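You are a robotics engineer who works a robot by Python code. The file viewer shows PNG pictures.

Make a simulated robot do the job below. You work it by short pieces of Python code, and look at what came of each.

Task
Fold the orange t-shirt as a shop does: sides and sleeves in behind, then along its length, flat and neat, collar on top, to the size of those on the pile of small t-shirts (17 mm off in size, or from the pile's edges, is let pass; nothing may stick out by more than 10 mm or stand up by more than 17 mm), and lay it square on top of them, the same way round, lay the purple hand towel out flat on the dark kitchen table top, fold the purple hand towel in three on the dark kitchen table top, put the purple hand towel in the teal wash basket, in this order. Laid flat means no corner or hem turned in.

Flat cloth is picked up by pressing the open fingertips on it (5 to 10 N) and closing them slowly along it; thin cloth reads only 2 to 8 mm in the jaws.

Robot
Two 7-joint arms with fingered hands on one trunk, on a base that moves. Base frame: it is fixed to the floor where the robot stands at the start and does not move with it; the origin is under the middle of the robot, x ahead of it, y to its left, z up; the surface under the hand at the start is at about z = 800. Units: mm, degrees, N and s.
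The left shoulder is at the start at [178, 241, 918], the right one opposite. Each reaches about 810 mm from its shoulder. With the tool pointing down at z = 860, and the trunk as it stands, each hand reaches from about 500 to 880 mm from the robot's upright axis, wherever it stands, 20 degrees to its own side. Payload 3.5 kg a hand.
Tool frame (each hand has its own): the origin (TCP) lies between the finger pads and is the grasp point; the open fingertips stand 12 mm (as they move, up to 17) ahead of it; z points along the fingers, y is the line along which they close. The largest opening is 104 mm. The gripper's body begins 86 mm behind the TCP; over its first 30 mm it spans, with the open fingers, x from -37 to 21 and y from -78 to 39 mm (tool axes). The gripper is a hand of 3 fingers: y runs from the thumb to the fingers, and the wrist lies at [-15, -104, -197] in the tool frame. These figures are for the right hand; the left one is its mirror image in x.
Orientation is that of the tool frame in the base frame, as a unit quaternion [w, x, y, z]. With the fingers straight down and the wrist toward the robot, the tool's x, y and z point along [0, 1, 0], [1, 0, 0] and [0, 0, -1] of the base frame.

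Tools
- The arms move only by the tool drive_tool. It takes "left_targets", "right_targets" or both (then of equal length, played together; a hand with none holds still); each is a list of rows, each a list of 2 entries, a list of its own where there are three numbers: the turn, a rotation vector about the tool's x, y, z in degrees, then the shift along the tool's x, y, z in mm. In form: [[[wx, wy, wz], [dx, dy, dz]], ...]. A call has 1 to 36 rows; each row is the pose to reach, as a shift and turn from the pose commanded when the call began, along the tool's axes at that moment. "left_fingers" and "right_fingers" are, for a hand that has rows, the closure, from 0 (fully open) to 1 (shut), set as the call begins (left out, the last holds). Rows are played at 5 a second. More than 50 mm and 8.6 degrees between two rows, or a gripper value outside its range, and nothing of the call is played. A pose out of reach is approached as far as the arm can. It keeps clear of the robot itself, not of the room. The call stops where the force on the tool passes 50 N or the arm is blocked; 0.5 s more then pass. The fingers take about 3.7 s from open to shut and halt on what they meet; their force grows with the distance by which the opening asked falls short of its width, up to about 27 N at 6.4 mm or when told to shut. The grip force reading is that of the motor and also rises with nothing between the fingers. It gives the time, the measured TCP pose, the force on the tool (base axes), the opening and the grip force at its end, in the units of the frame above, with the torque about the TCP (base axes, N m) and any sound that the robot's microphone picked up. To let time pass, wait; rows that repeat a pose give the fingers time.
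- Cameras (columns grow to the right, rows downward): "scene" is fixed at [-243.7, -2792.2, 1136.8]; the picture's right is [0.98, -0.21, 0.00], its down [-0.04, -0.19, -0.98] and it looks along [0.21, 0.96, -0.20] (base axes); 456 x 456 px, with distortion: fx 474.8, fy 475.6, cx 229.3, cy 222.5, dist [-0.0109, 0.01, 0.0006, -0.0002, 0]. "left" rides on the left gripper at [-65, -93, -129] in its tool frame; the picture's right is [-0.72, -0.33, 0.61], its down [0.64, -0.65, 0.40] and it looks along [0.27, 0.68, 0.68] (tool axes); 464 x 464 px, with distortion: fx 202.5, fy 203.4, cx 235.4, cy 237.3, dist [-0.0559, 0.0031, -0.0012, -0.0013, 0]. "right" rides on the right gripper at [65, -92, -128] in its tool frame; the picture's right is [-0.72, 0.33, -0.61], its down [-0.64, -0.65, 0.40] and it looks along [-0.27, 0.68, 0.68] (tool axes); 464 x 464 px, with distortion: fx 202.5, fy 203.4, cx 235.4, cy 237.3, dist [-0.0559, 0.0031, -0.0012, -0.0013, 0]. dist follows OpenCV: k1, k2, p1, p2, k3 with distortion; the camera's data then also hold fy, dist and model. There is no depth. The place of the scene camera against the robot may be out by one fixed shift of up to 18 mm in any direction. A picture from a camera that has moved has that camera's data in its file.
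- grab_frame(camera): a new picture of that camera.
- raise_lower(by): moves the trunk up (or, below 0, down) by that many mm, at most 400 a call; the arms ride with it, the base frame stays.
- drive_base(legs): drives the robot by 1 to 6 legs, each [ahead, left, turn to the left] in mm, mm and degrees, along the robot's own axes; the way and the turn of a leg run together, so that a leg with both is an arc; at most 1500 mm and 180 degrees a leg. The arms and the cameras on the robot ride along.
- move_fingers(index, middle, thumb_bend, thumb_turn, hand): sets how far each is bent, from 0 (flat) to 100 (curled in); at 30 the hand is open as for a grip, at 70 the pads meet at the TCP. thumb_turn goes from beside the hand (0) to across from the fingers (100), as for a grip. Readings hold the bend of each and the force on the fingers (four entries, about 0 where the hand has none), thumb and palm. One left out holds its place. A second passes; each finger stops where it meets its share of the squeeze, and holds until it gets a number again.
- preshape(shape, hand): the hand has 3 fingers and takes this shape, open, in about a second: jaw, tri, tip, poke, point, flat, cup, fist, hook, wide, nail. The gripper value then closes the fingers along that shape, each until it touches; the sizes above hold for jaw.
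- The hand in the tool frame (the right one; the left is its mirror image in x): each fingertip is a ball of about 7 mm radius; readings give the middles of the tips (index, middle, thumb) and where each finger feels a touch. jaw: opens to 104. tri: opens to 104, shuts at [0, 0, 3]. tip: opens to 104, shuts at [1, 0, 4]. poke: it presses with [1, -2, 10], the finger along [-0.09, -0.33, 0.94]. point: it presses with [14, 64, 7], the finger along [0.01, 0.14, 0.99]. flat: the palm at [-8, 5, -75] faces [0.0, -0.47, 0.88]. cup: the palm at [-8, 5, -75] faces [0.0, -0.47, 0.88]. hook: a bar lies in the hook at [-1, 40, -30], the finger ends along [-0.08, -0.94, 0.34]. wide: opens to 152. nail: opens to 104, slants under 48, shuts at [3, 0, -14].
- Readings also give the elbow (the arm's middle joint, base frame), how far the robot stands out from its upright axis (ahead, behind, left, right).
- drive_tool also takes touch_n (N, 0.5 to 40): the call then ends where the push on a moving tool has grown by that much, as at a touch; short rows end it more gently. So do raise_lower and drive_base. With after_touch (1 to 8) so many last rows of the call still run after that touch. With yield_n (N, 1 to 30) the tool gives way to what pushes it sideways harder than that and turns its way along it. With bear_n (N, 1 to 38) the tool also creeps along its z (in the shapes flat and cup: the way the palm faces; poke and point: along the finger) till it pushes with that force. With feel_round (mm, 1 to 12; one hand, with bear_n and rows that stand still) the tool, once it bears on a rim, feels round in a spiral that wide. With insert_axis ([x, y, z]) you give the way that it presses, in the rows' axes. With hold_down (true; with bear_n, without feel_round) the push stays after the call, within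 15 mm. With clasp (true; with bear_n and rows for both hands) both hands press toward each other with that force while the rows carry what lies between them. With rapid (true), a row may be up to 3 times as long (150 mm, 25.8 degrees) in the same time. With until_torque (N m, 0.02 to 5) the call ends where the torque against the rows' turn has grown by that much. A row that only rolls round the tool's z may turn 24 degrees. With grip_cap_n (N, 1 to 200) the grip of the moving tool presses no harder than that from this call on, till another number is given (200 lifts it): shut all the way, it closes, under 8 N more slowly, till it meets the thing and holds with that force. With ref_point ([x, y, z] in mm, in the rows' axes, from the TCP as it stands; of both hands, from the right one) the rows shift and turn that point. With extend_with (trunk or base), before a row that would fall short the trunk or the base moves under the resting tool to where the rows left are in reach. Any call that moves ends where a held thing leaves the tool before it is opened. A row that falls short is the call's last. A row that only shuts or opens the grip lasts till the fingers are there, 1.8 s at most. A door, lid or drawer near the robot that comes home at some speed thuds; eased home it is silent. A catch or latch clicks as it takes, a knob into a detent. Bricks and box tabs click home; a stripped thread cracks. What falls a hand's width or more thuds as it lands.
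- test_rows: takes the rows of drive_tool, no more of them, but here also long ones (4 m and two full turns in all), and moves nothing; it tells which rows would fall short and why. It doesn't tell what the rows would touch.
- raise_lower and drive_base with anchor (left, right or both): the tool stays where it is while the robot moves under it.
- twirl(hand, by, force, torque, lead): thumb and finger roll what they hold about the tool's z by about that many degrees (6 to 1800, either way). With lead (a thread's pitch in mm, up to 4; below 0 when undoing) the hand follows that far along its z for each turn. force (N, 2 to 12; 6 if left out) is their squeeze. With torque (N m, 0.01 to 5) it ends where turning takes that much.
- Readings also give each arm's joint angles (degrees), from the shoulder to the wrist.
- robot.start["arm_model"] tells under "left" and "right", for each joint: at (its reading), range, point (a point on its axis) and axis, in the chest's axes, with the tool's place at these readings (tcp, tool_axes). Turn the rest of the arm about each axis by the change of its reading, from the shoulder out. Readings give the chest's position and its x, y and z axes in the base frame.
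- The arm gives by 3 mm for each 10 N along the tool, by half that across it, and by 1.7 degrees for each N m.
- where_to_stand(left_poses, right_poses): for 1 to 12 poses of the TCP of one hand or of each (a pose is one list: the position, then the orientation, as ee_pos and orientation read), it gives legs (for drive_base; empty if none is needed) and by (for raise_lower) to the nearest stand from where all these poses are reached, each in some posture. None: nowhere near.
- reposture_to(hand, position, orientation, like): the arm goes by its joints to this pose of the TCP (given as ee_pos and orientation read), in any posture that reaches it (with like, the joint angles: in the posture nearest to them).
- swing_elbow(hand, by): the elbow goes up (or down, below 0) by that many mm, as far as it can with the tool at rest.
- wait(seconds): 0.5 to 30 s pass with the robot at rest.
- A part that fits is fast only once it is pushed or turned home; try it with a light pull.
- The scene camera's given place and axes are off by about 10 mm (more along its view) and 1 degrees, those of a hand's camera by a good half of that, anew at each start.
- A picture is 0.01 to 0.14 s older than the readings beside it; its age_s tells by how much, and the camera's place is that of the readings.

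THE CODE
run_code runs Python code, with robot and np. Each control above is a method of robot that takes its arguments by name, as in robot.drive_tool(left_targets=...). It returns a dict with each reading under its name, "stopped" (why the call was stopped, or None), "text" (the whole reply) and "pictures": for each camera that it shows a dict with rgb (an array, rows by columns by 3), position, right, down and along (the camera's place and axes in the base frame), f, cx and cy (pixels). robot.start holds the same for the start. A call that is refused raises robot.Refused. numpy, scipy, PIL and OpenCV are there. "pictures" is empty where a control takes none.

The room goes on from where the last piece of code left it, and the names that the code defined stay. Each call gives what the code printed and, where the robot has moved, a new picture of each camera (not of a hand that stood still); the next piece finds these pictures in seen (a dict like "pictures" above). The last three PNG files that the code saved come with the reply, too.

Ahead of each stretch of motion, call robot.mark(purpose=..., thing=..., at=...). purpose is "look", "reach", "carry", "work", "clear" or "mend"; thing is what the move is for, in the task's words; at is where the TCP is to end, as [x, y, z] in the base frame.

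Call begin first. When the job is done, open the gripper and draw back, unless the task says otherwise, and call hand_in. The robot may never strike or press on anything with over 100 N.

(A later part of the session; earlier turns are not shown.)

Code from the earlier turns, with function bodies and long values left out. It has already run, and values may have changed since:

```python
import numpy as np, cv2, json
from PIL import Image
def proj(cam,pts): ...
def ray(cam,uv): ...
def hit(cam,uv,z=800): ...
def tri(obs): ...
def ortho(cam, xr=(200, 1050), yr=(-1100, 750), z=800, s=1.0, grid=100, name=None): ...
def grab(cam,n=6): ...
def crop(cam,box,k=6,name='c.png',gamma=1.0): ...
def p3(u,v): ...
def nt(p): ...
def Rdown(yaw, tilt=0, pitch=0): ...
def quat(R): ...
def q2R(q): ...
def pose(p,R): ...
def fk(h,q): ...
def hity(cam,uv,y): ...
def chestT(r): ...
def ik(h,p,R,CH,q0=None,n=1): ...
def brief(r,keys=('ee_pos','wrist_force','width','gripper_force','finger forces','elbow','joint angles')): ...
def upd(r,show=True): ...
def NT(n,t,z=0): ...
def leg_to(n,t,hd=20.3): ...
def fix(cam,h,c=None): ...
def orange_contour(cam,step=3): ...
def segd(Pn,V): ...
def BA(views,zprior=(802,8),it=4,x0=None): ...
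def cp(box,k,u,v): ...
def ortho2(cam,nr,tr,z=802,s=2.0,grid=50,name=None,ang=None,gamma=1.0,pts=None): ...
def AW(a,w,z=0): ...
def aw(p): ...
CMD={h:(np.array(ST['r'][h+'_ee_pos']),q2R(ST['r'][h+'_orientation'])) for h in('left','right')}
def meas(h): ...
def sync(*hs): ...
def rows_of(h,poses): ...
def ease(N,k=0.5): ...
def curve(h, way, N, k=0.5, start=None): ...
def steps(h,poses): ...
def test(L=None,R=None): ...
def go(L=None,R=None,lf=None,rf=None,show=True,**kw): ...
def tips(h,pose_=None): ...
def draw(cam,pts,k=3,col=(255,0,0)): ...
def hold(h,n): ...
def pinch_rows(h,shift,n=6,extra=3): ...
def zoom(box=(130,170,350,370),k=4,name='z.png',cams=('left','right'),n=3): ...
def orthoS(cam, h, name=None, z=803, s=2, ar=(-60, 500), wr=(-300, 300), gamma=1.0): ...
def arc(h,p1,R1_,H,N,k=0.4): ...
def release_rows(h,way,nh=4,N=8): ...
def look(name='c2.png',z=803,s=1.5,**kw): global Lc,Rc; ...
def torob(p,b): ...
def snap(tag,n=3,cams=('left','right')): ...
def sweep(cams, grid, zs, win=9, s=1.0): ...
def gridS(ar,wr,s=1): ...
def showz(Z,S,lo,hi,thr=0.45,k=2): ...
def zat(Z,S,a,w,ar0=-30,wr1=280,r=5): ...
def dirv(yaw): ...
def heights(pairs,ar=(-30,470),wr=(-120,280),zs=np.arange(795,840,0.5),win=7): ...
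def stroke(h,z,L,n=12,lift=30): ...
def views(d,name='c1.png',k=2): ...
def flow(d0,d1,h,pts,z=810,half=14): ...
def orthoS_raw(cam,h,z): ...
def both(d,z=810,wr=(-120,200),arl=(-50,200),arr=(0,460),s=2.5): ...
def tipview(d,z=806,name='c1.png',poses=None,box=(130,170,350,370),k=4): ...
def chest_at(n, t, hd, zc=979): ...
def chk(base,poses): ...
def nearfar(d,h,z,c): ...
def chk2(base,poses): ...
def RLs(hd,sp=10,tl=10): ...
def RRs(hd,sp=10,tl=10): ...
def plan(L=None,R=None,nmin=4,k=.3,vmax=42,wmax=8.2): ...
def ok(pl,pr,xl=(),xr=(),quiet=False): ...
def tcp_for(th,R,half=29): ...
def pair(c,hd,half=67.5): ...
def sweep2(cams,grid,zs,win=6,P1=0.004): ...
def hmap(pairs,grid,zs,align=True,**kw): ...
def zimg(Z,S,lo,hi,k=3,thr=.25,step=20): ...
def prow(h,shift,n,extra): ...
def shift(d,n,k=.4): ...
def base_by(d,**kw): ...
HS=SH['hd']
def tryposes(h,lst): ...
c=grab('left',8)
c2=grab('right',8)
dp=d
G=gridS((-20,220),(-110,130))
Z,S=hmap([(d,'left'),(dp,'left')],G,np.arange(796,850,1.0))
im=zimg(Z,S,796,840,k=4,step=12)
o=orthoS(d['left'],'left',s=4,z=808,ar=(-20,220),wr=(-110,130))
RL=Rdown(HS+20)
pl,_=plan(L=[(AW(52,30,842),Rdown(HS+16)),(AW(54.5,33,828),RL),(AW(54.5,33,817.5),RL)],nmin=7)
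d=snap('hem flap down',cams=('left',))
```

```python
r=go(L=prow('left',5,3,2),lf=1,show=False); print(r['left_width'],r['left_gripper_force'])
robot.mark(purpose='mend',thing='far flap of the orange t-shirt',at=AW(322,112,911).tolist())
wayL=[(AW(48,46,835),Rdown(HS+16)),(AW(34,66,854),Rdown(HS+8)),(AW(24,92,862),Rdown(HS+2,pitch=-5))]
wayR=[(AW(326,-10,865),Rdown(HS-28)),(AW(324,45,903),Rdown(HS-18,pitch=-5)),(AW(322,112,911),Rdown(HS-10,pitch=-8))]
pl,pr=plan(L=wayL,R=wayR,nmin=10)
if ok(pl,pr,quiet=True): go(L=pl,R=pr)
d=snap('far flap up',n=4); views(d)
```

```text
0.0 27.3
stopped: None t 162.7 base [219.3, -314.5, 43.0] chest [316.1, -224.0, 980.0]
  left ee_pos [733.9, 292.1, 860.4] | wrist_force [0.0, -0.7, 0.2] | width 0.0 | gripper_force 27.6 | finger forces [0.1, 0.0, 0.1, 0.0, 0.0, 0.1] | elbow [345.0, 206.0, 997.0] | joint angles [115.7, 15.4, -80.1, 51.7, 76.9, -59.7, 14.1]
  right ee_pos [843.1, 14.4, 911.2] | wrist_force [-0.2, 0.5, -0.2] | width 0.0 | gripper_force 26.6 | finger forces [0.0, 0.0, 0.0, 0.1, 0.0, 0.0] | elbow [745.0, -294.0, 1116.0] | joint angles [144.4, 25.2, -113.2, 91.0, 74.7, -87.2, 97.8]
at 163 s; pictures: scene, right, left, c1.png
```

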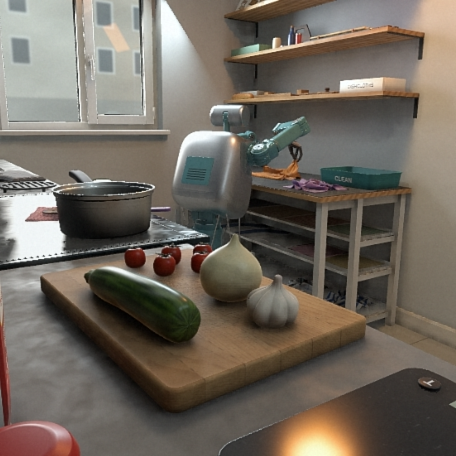

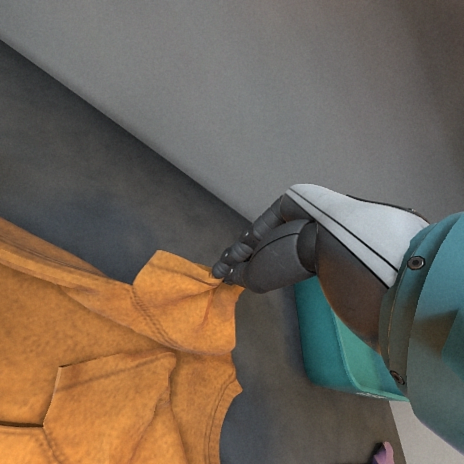

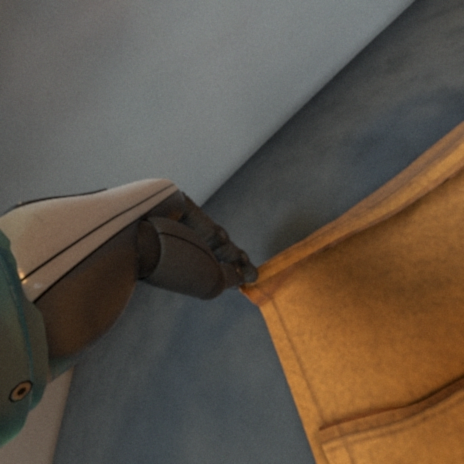

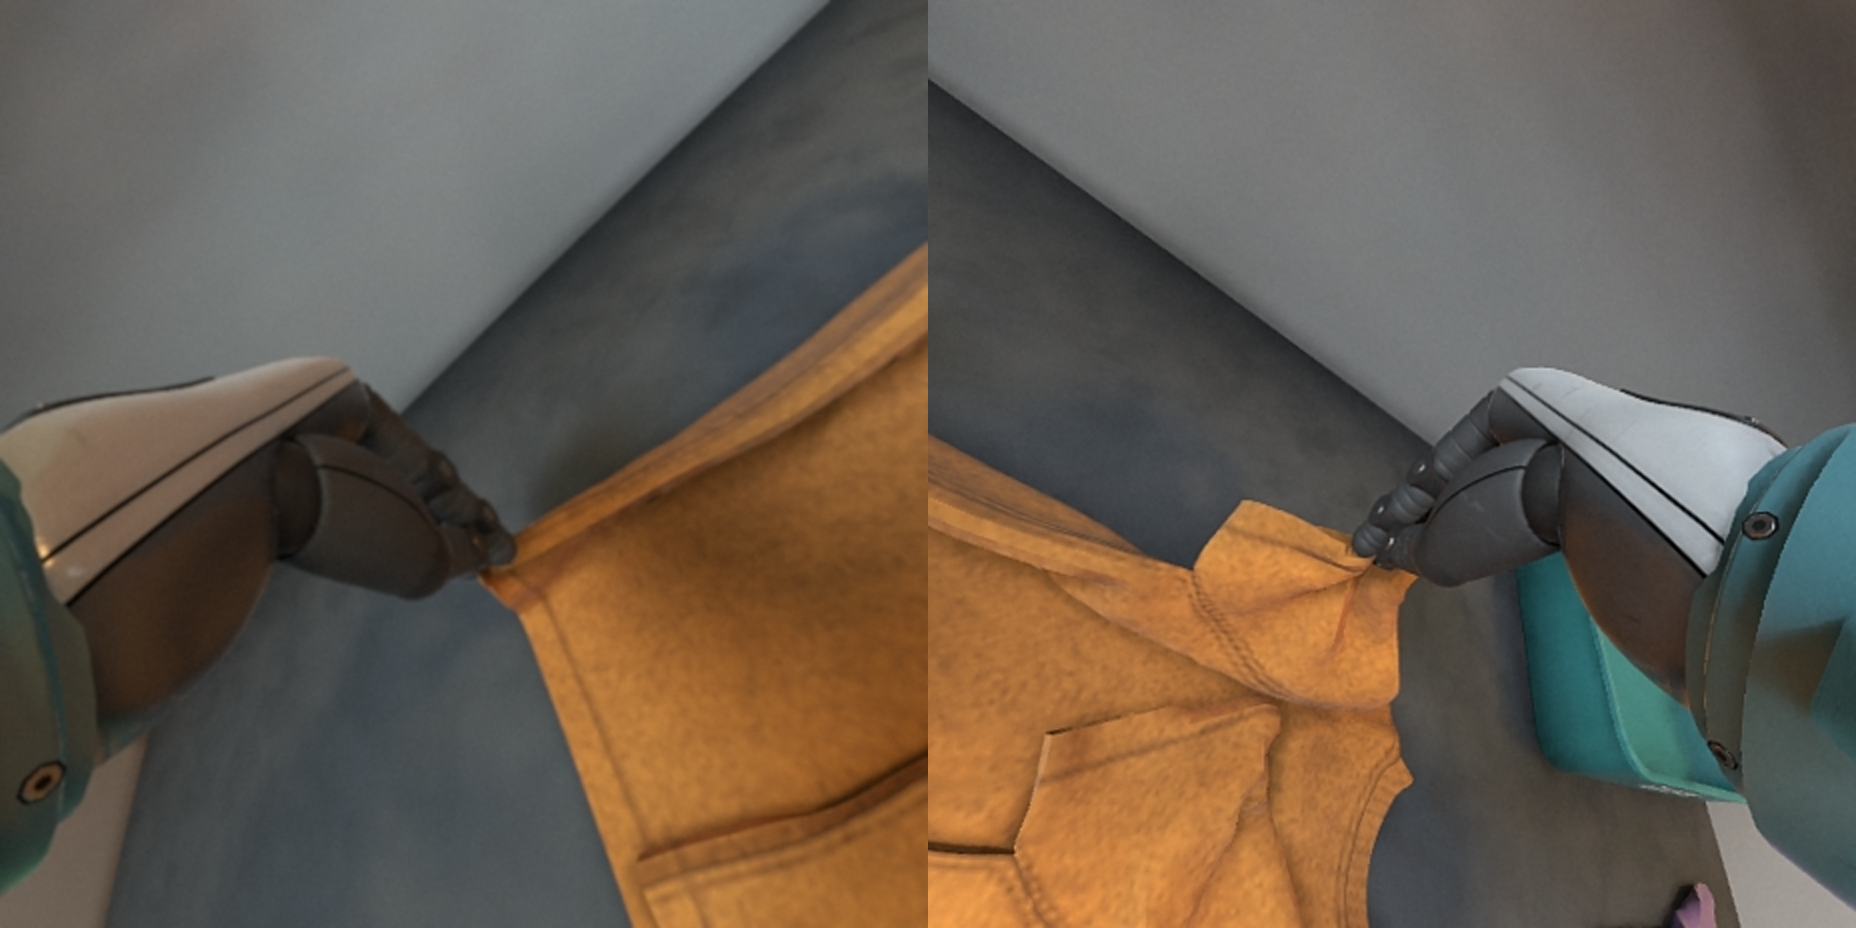

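```python
wayL=[(AW(22,104,856),Rdown(HS+2,pitch=-8))]
wayR=[(AW(324,155,910),Rdown(HS+0,pitch=-10)),(AW(326,195,880),Rdown(HS+10,pitch=-12))]
pl,pr=plan(L=wayL,R=wayR,nmin=7)
if ok(pl,pr,quiet=True): go(L=pl,R=pr)
d=snap('far flap out',n=4); views(d)
both(d,z=805,wr=(-60,220),arl=(-20,300),arr=(140,460),s=2.6)
```

```text
stopped: None t 165.0 base [219.3, -314.5, 43.0] chest [315.7, -224.1, 980.8]
  left ee_pos [744.0, 297.7, 854.8] | wrist_force [-0.4, 0.6, 0.6] | width 0.0 | gripper_force 27.0 | finger forces [0.0, 0.0, 0.0, 0.0, 0.1, 0.0] | elbow [346.0, 206.0, 991.0] | joint angles [114.2, 15.3, -80.0, 51.4, 74.9, -55.6, 14.5]
  right ee_pos [923.0, 35.9, 879.3] | wrist_force [-0.7, 0.2, -0.1] | width 0.0 | gripper_force 26.8 | finger forces [0.1, 0.0, 0.0, 0.1, 0.1, 0.0] | elbow [771.0, -320.0, 1077.0] | joint angles [137.2, 32.7, -114.8, 84.4, 64.6, -63.5, 76.4]
at 165 s; pictures: scene, right, left, c1.png, c2.png
```

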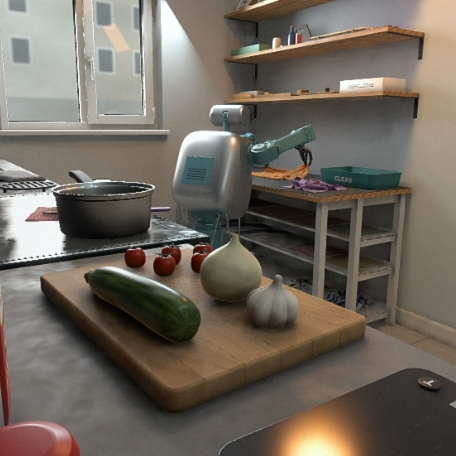

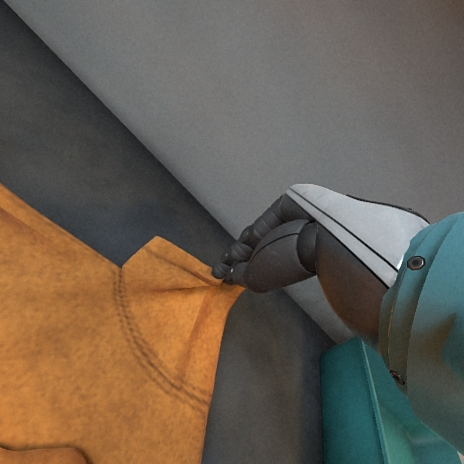

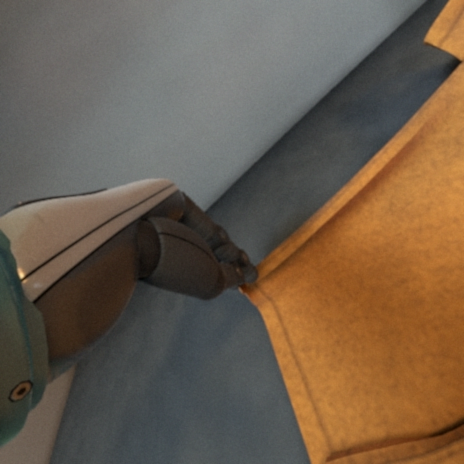

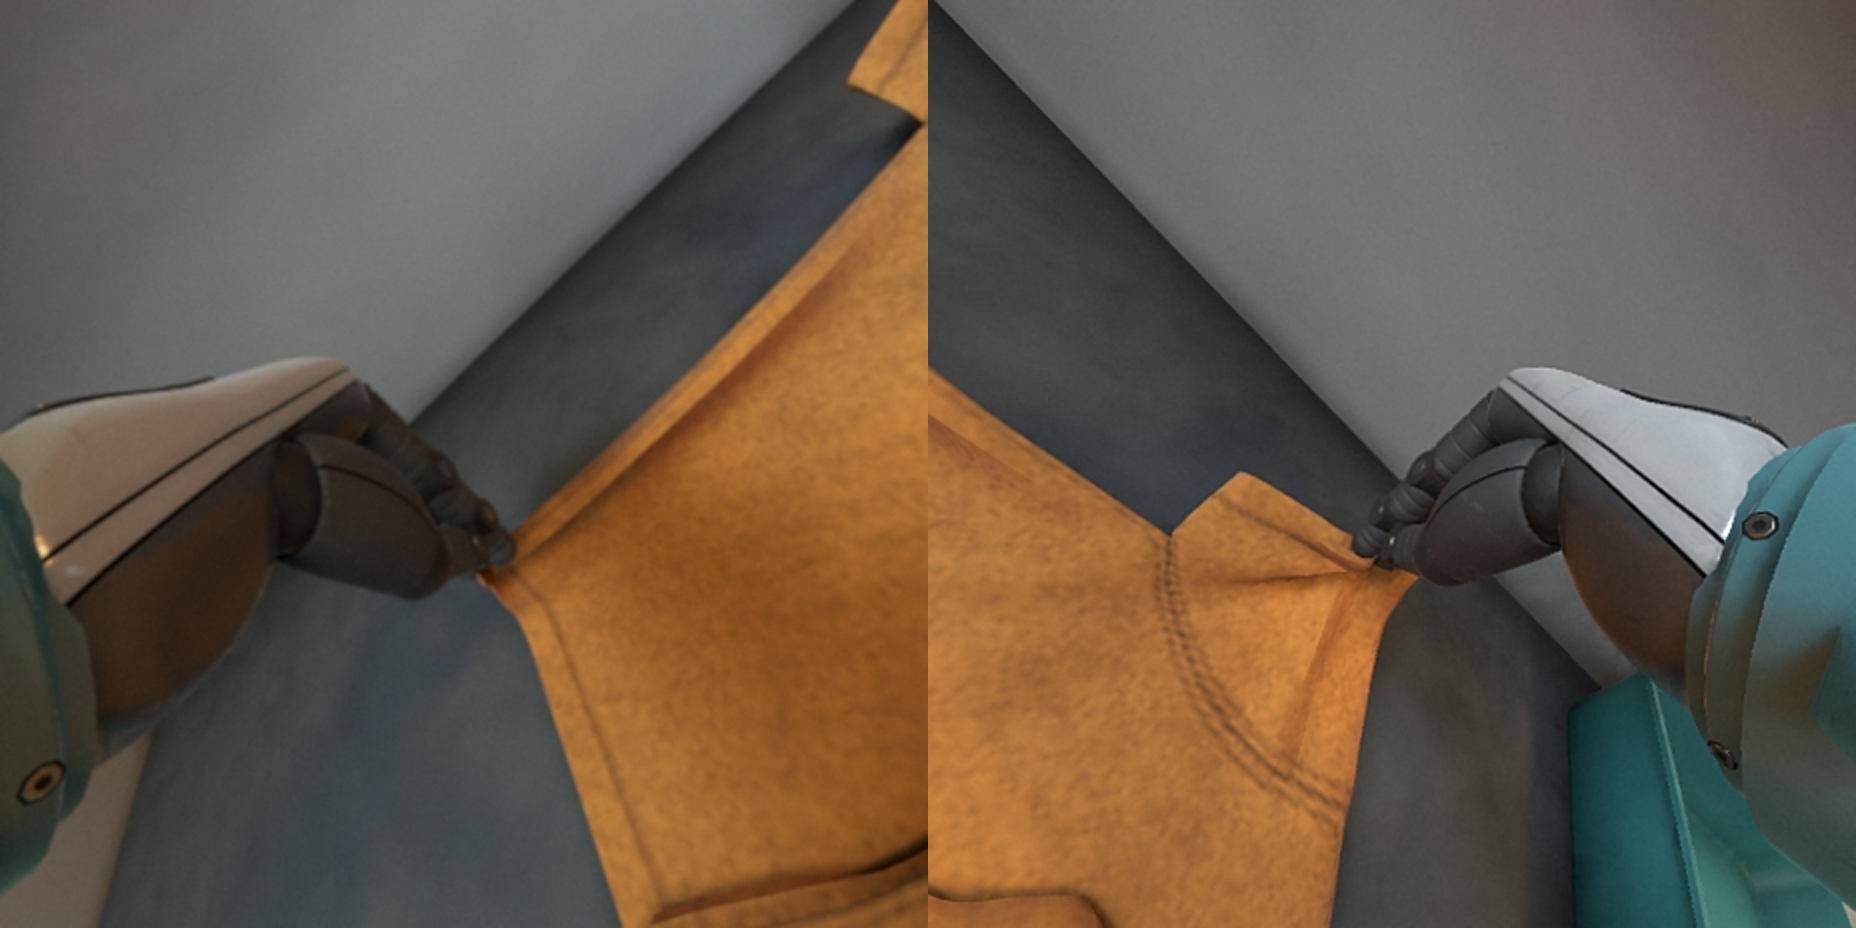

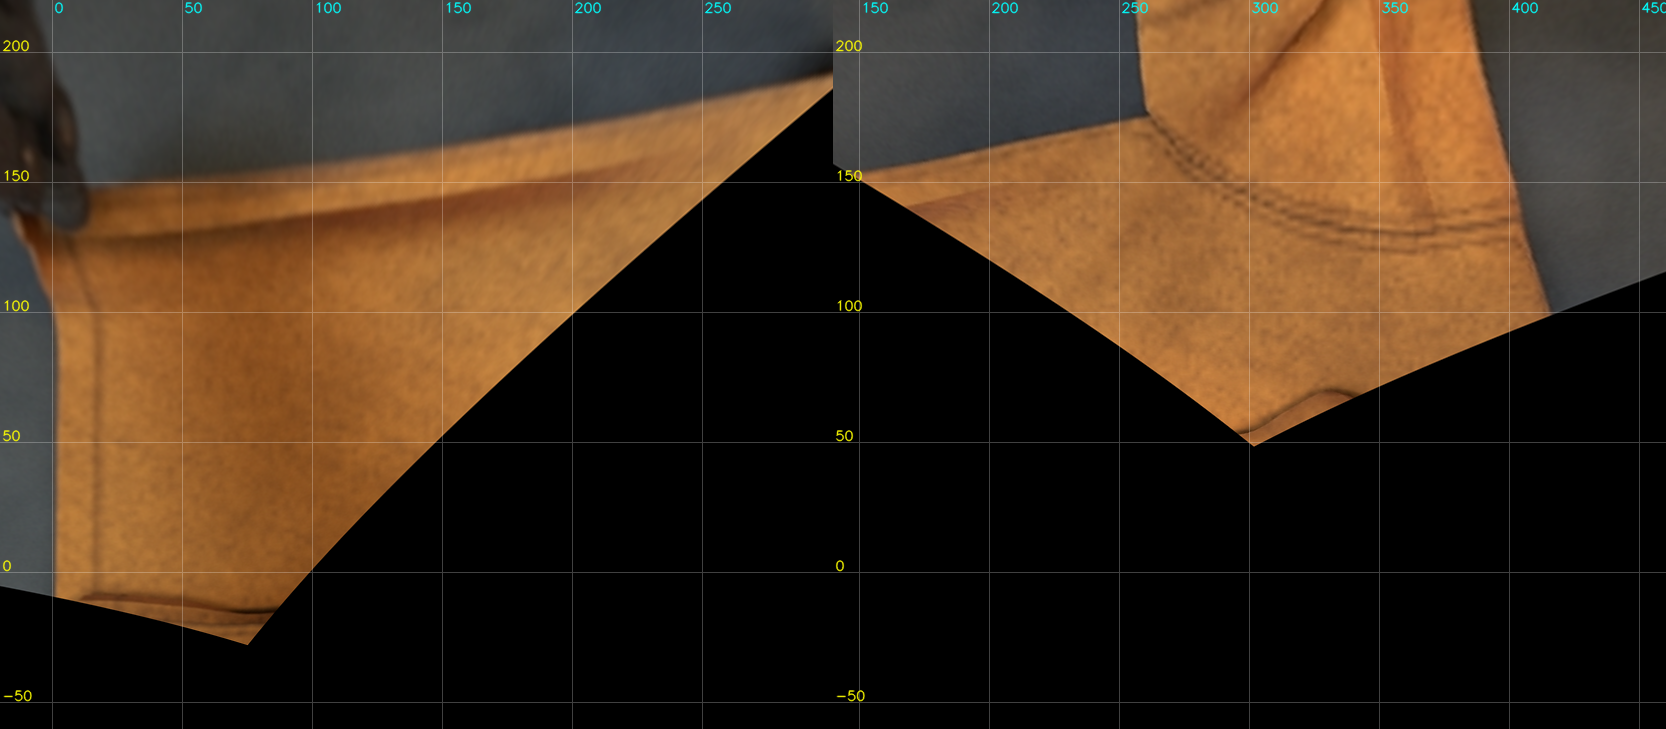

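```python
p,e=tri([(fix(d['left'],'left'),(460.5,61)),(fix(d['right'],'right'),(121,266.5))]); print('armpit',aw(p),e)
from scipy.interpolate import PchipInterpolator as PC
N=17; s=ease(N,.35)
uR=[0,.2,.42,.68,.88,1]
PR=PC(uR,np.array([[326,195,880],[326,155,918],[326,95,933],[327,22,903],[327,-9,855],[324,-13,834]]))(s)
yR=PC([0,.5,1],[10,-12,-30])(s); pR=PC([0,1],[-12,-20])(s)
PL=PC(uR,np.array([[22,104,856],[21,98,861],[20,84,865],[19,57,854],[19,40,834],[19,37,822]]))(s)
pr=[(AW(*q),Rdown(HS+y,pitch=pp)) for q,y,pp in zip(PR,yR,pR)]
pl=[(AW(*q),Rdown(HS+2-2*u,pitch=-8+8*u)) for q,u in zip(PL,s)]
print(steps('left',pl),steps('right',pr))
robot.mark(purpose='work',thing='far side and sleeve of the orange t-shirt',at=AW(324,-13,834).tolist())
if ok(pl,pr,quiet=True): go(L=pl,R=pr)
d=snap('far refolded2',n=4); views(d)
both(d,z=810,wr=(-140,160),arl=(-20,400),arr=(100,460),s=2.4)
```

```text
armpit [265.  158.3 835.3] [array([-0.2, -0.1]), array([-0.1,  0.2])]
(np.float64(8.933979442416188), np.float64(0.5815987086849332)) (np.float64(22.846013518368164), np.float64(2.934434521139982))
stopped: None t 169.3 base [219.3, -314.5, 43.0] chest [315.9, -224.1, 980.4]
  left ee_pos [679.7, 280.5, 821.0] | wrist_force [-0.5, -0.1, 0.7] | width 0.0 | gripper_force 27.4 | finger forces [0.0, 0.0, 0.0, 0.1, 0.0, 0.0] | elbow [298.0, 236.0, 982.0] | joint angles [113.0, 26.0, -82.8, 69.3, 76.6, -62.0, 19.6]
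  right ee_pos [723.8, -24.5, 834.3] | wrist_force [-0.6, 0.4, -0.8] | width 0.0 | gripper_force 27.1 | finger forces [0.0, 0.0, 0.0, 0.0, 0.0, 0.0] | elbow [698.0, -211.0, 1112.0] | joint angles [141.9, 6.9, -118.7, 107.8, 82.2, -107.5, 146.0]
at 170 s; pictures: scene, right, left, c1.png, c2.png
```

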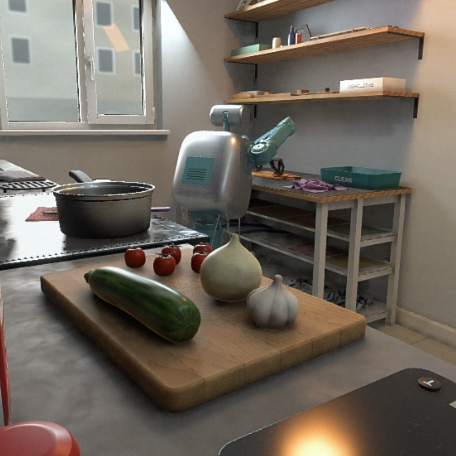

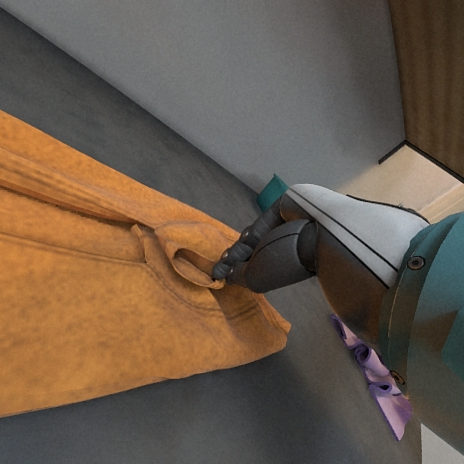

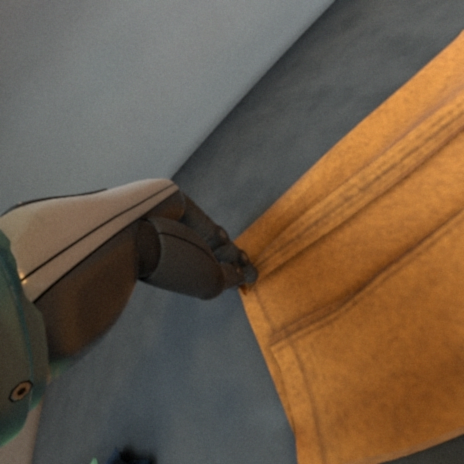

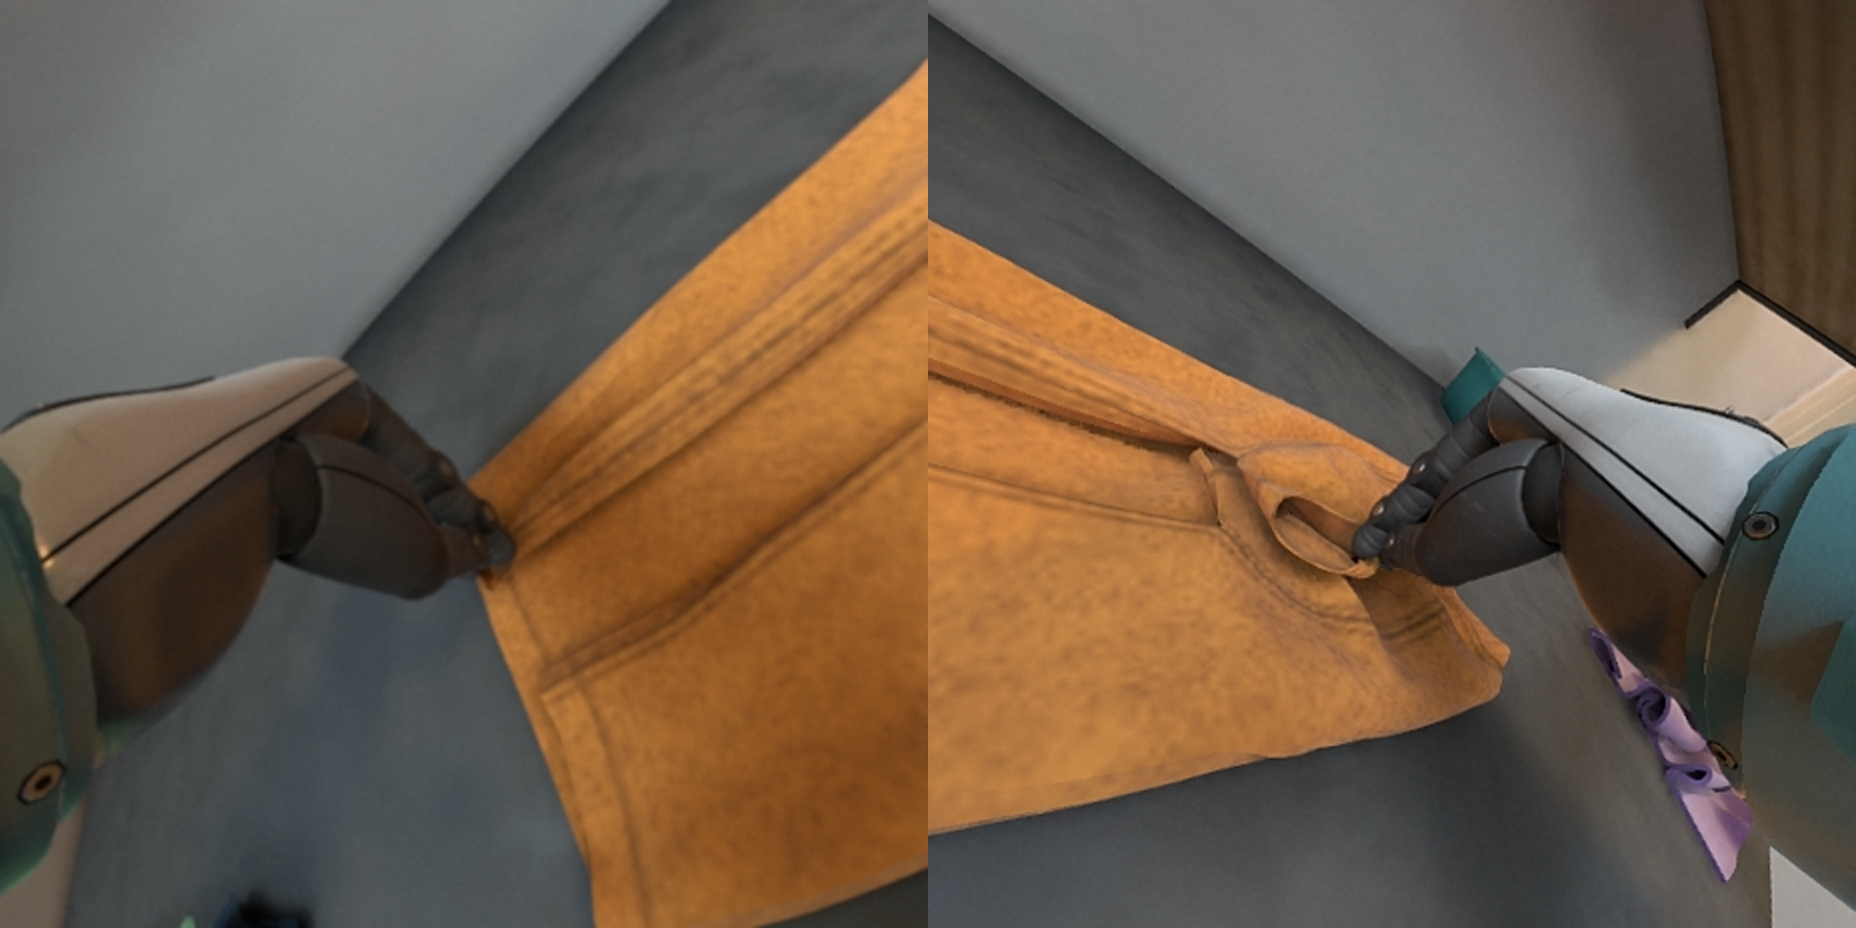

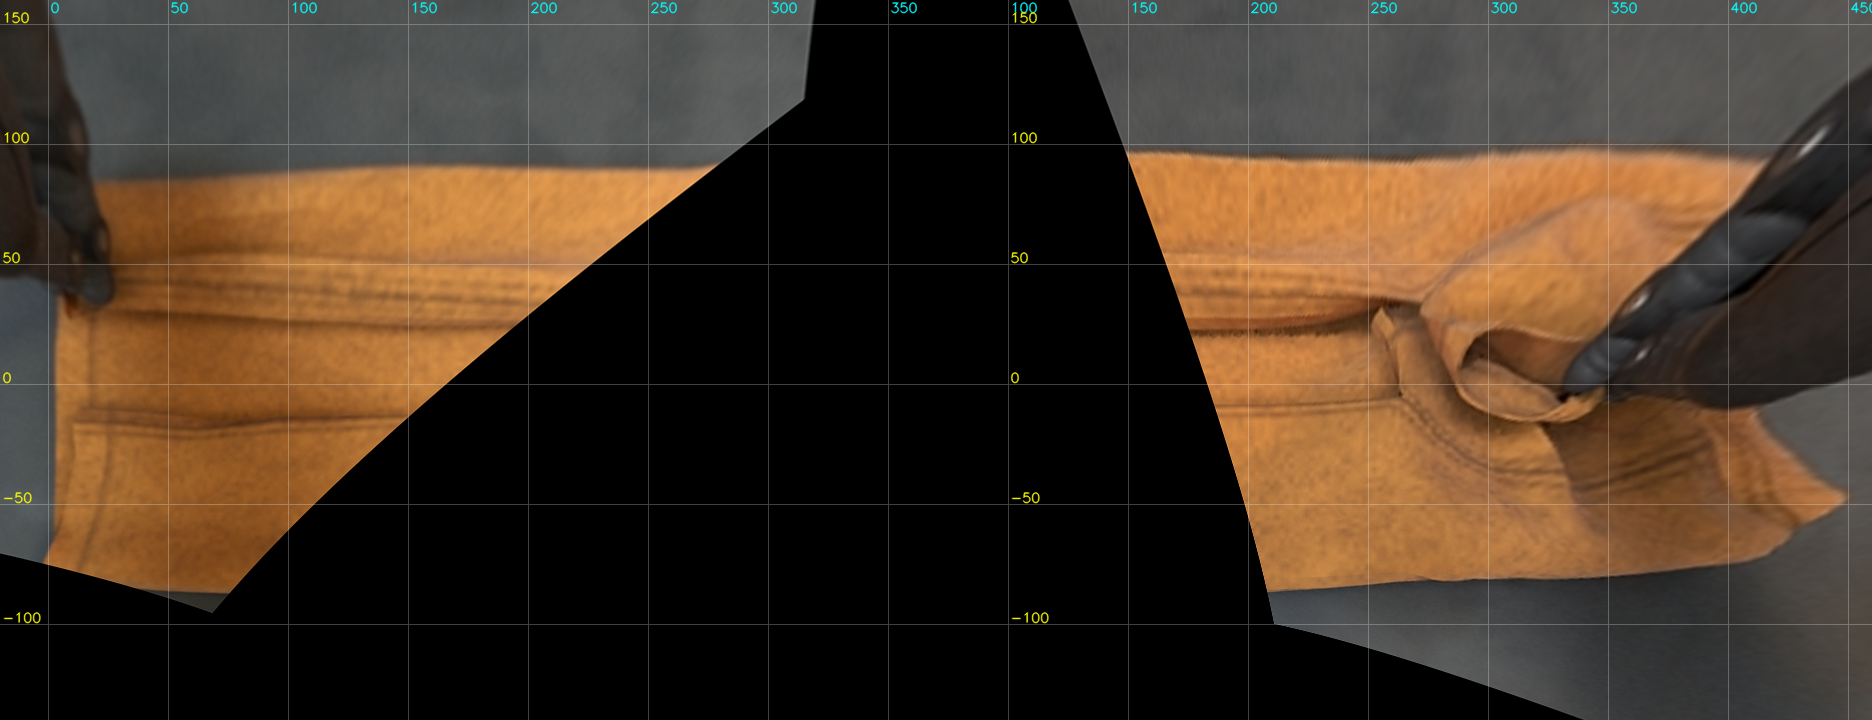

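```python
pL,RL=CMD['left']; pR_,RR=CMD['right']
fw=np.array([-0.5,-0.866])
rowsR=[(AW(324+fw[0]*x,-13+fw[1]*x,z),Rdown(HS-30,pitch=pp)) for x,z,pp in((2,832,-18),(6,830,-16),(13,829,-14),(22,829,-12),(32,829,-10),(42,829,-10),(51,831,-10),(56,842,-10),(57,862,-10))]
rowsL=[(AW(19,37-x,z),RL) for x,z in((0,821),(1,821),(3,821.5),(6,822),(10,823),(14,825),(17,832),(19,845),(20,862))]
robot.mark(purpose='clear',thing='far side and sleeve of the orange t-shirt',at=AW(296,-62,862).tolist())
if ok(rowsL,rowsR,quiet=True):
    go(L=rowsL,R=rowsR,lf=0.8,rf=0.8)
d1=snap('far rel a',n=3); views(d1)
both(d1,z=812,wr=(-140,160),arl=(-20,400),arr=(100,460),s=2.4)
```

```text
stopped: None t 172.1 base [219.3, -314.5, 43.0] chest [316.4, -223.6, 979.2]
  left ee_pos [660.3, 275.3, 860.8] | wrist_force [-0.3, -0.6, -0.5] | width 21.2 | gripper_force 0.1 | finger forces [0.0, 0.0, 0.0, 0.0, 0.0, 0.0] | elbow [281.0, 243.0, 1002.0] | joint angles [117.5, 29.4, -82.4, 74.7, 79.1, -66.2, 21.5]
  right ee_pos [668.4, -11.9, 862.7] | wrist_force [-0.4, 0.9, -0.3] | width 21.2 | gripper_force 0.0 | finger forces [0.0, 0.0, 0.1, 0.1, 0.0, 0.0] | elbow [678.0, -213.0, 1140.0] | joint angles [147.8, 5.0, -112.6, 105.5, 95.1, -104.0, 144.5]
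at 172 s; pictures: scene, right, left, c1.png, c2.png
```

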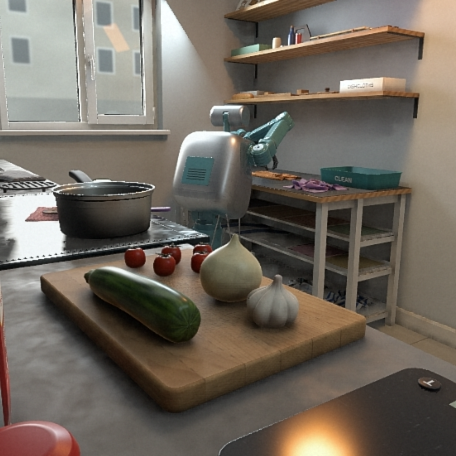

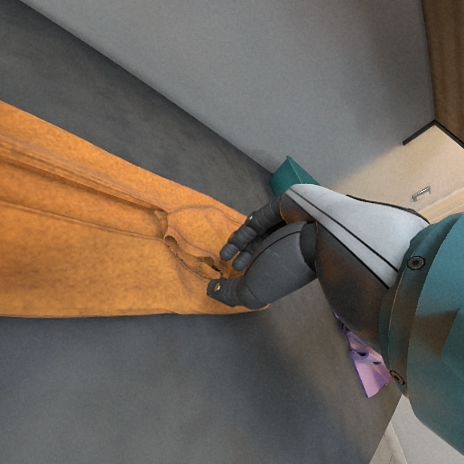

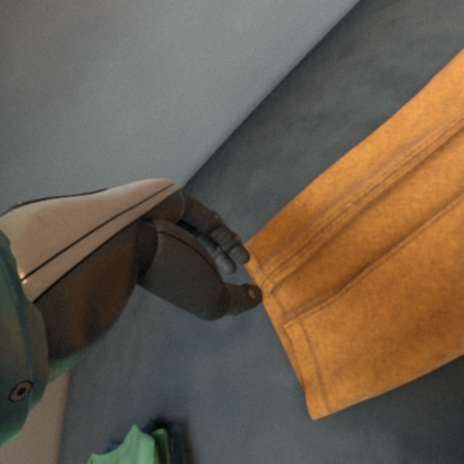

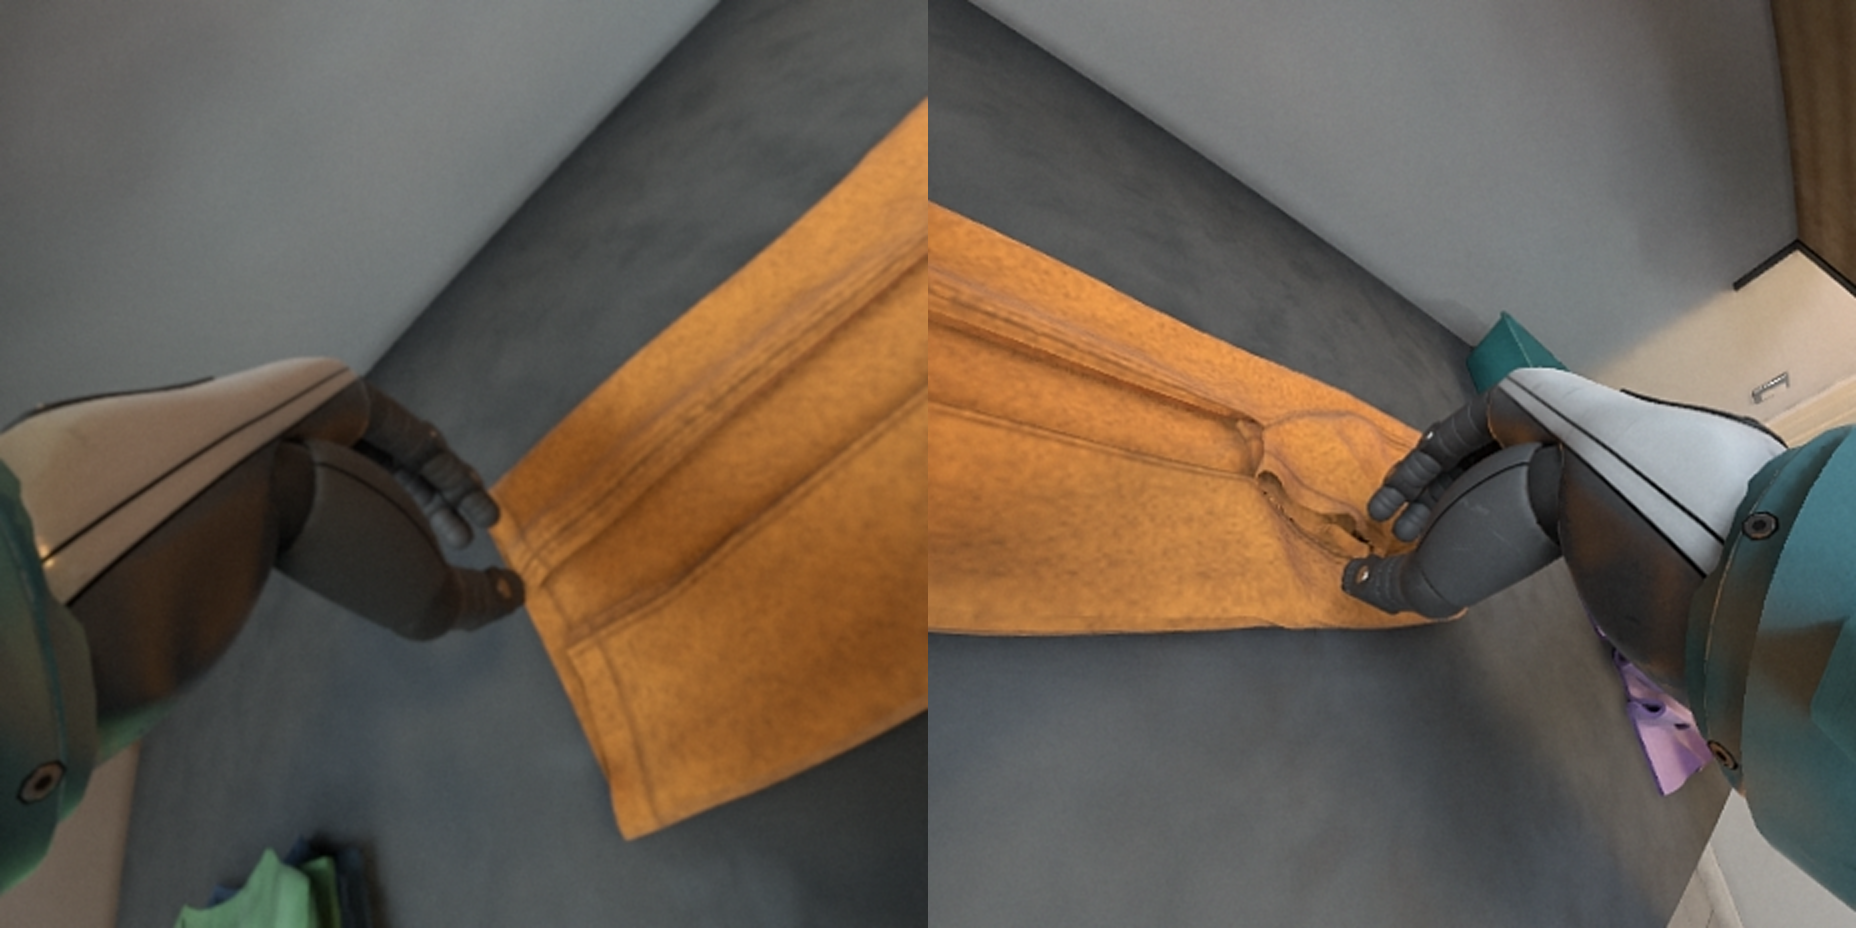

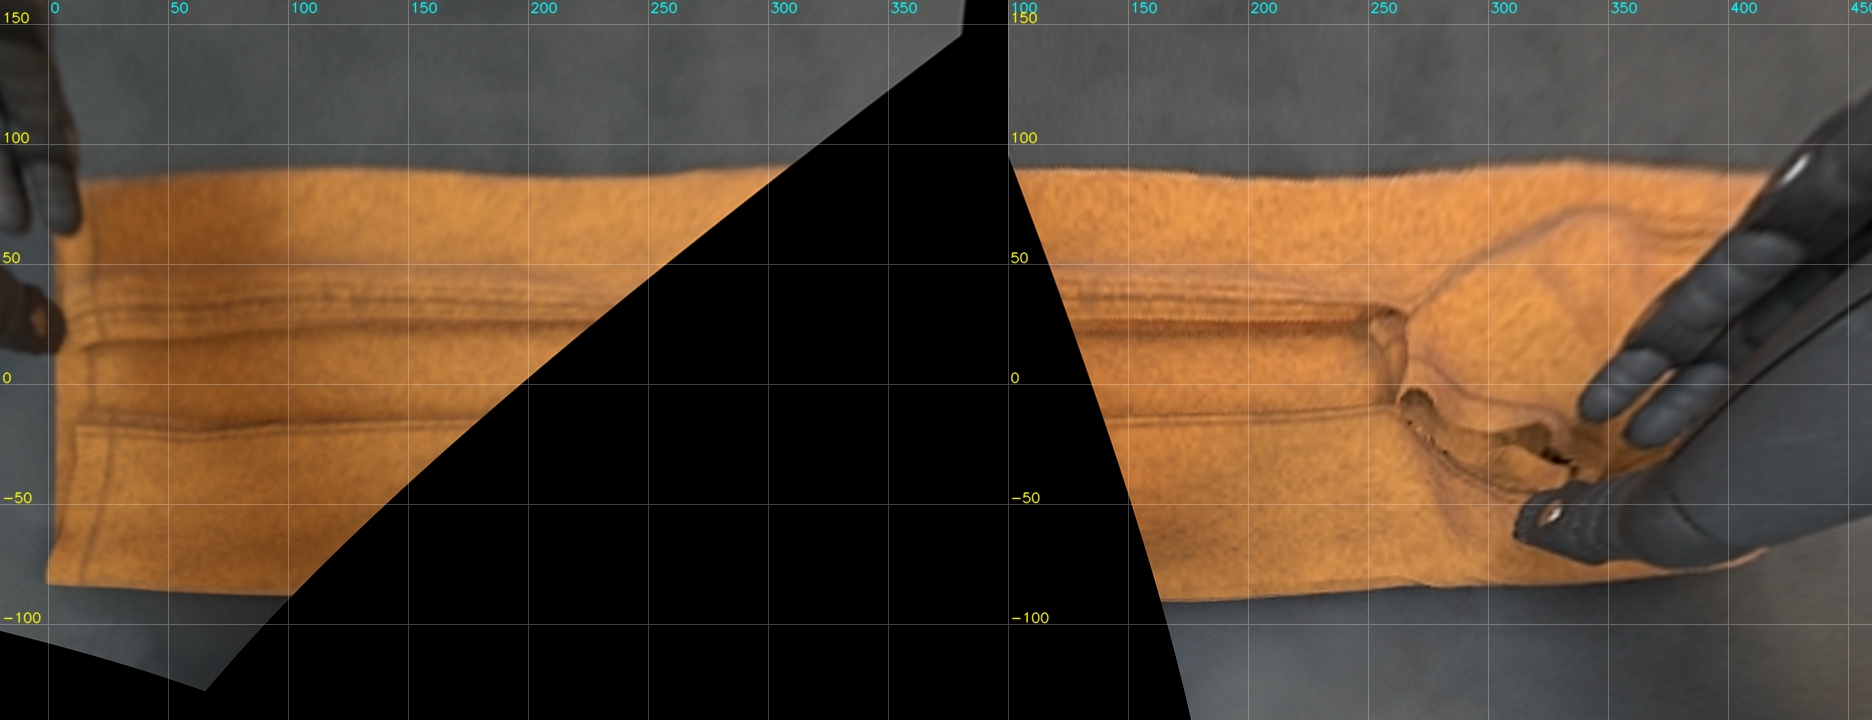

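```python
robot.mark(purpose='clear',thing='far sleeve of the orange t-shirt',at=AW(310,-25,895).tolist())
pl,pr=plan(R=[(AW(305,-45,890),Rdown(HS-5,pitch=-4)),(AW(310,-25,895),Rdown(HS+25))],nmin=7)
if ok(pl,pr,quiet=True): go(R=pr)
d=snap('far rel b',n=5)
G=gridS((200,450),(-110,130))
Z,S=hmap([(d,'right'),(d1,'right')],G,np.arange(796,855,1.0))
im=zimg(Z,S,796,845,k=4,step=12)
o=orthoS(d['right'],'right',s=4,z=814,ar=(200,450),wr=(-110,130))
Image.fromarray(np.hstack([im,o])).save('c2.png'); crop(d['right'],(60,180,330,430),k=5,name='c1.png')
```

```text
stopped: None t 174.4 base [219.3, -314.5, 43.0] chest [315.9, -224.1, 980.5]
  left ee_pos [660.3, 275.2, 860.8] | wrist_force [0.3, -0.1, -0.5] | width 21.2 | gripper_force 0.1 | finger forces [0.0, 0.0, 0.0, 0.1, 0.0, 0.1] | elbow [281.0, 242.0, 1003.0] | joint angles [117.3, 29.4, -82.4, 74.6, 79.1, -66.0, 21.4]
  right ee_pos [708.9, -14.8, 895.5] | wrist_force [0.0, 0.1, -0.6] | width 21.2 | gripper_force 0.1 | finger forces [0.0, 0.1, 0.0, 0.1, 0.1, 0.1] | elbow [758.0, -350.0, 1117.0] | joint angles [147.0, 35.8, -105.9, 118.0, 80.9, -76.2, 84.2]
shift -1;
at 174 s; pictures: scene, right, c2.png, c1.png
```

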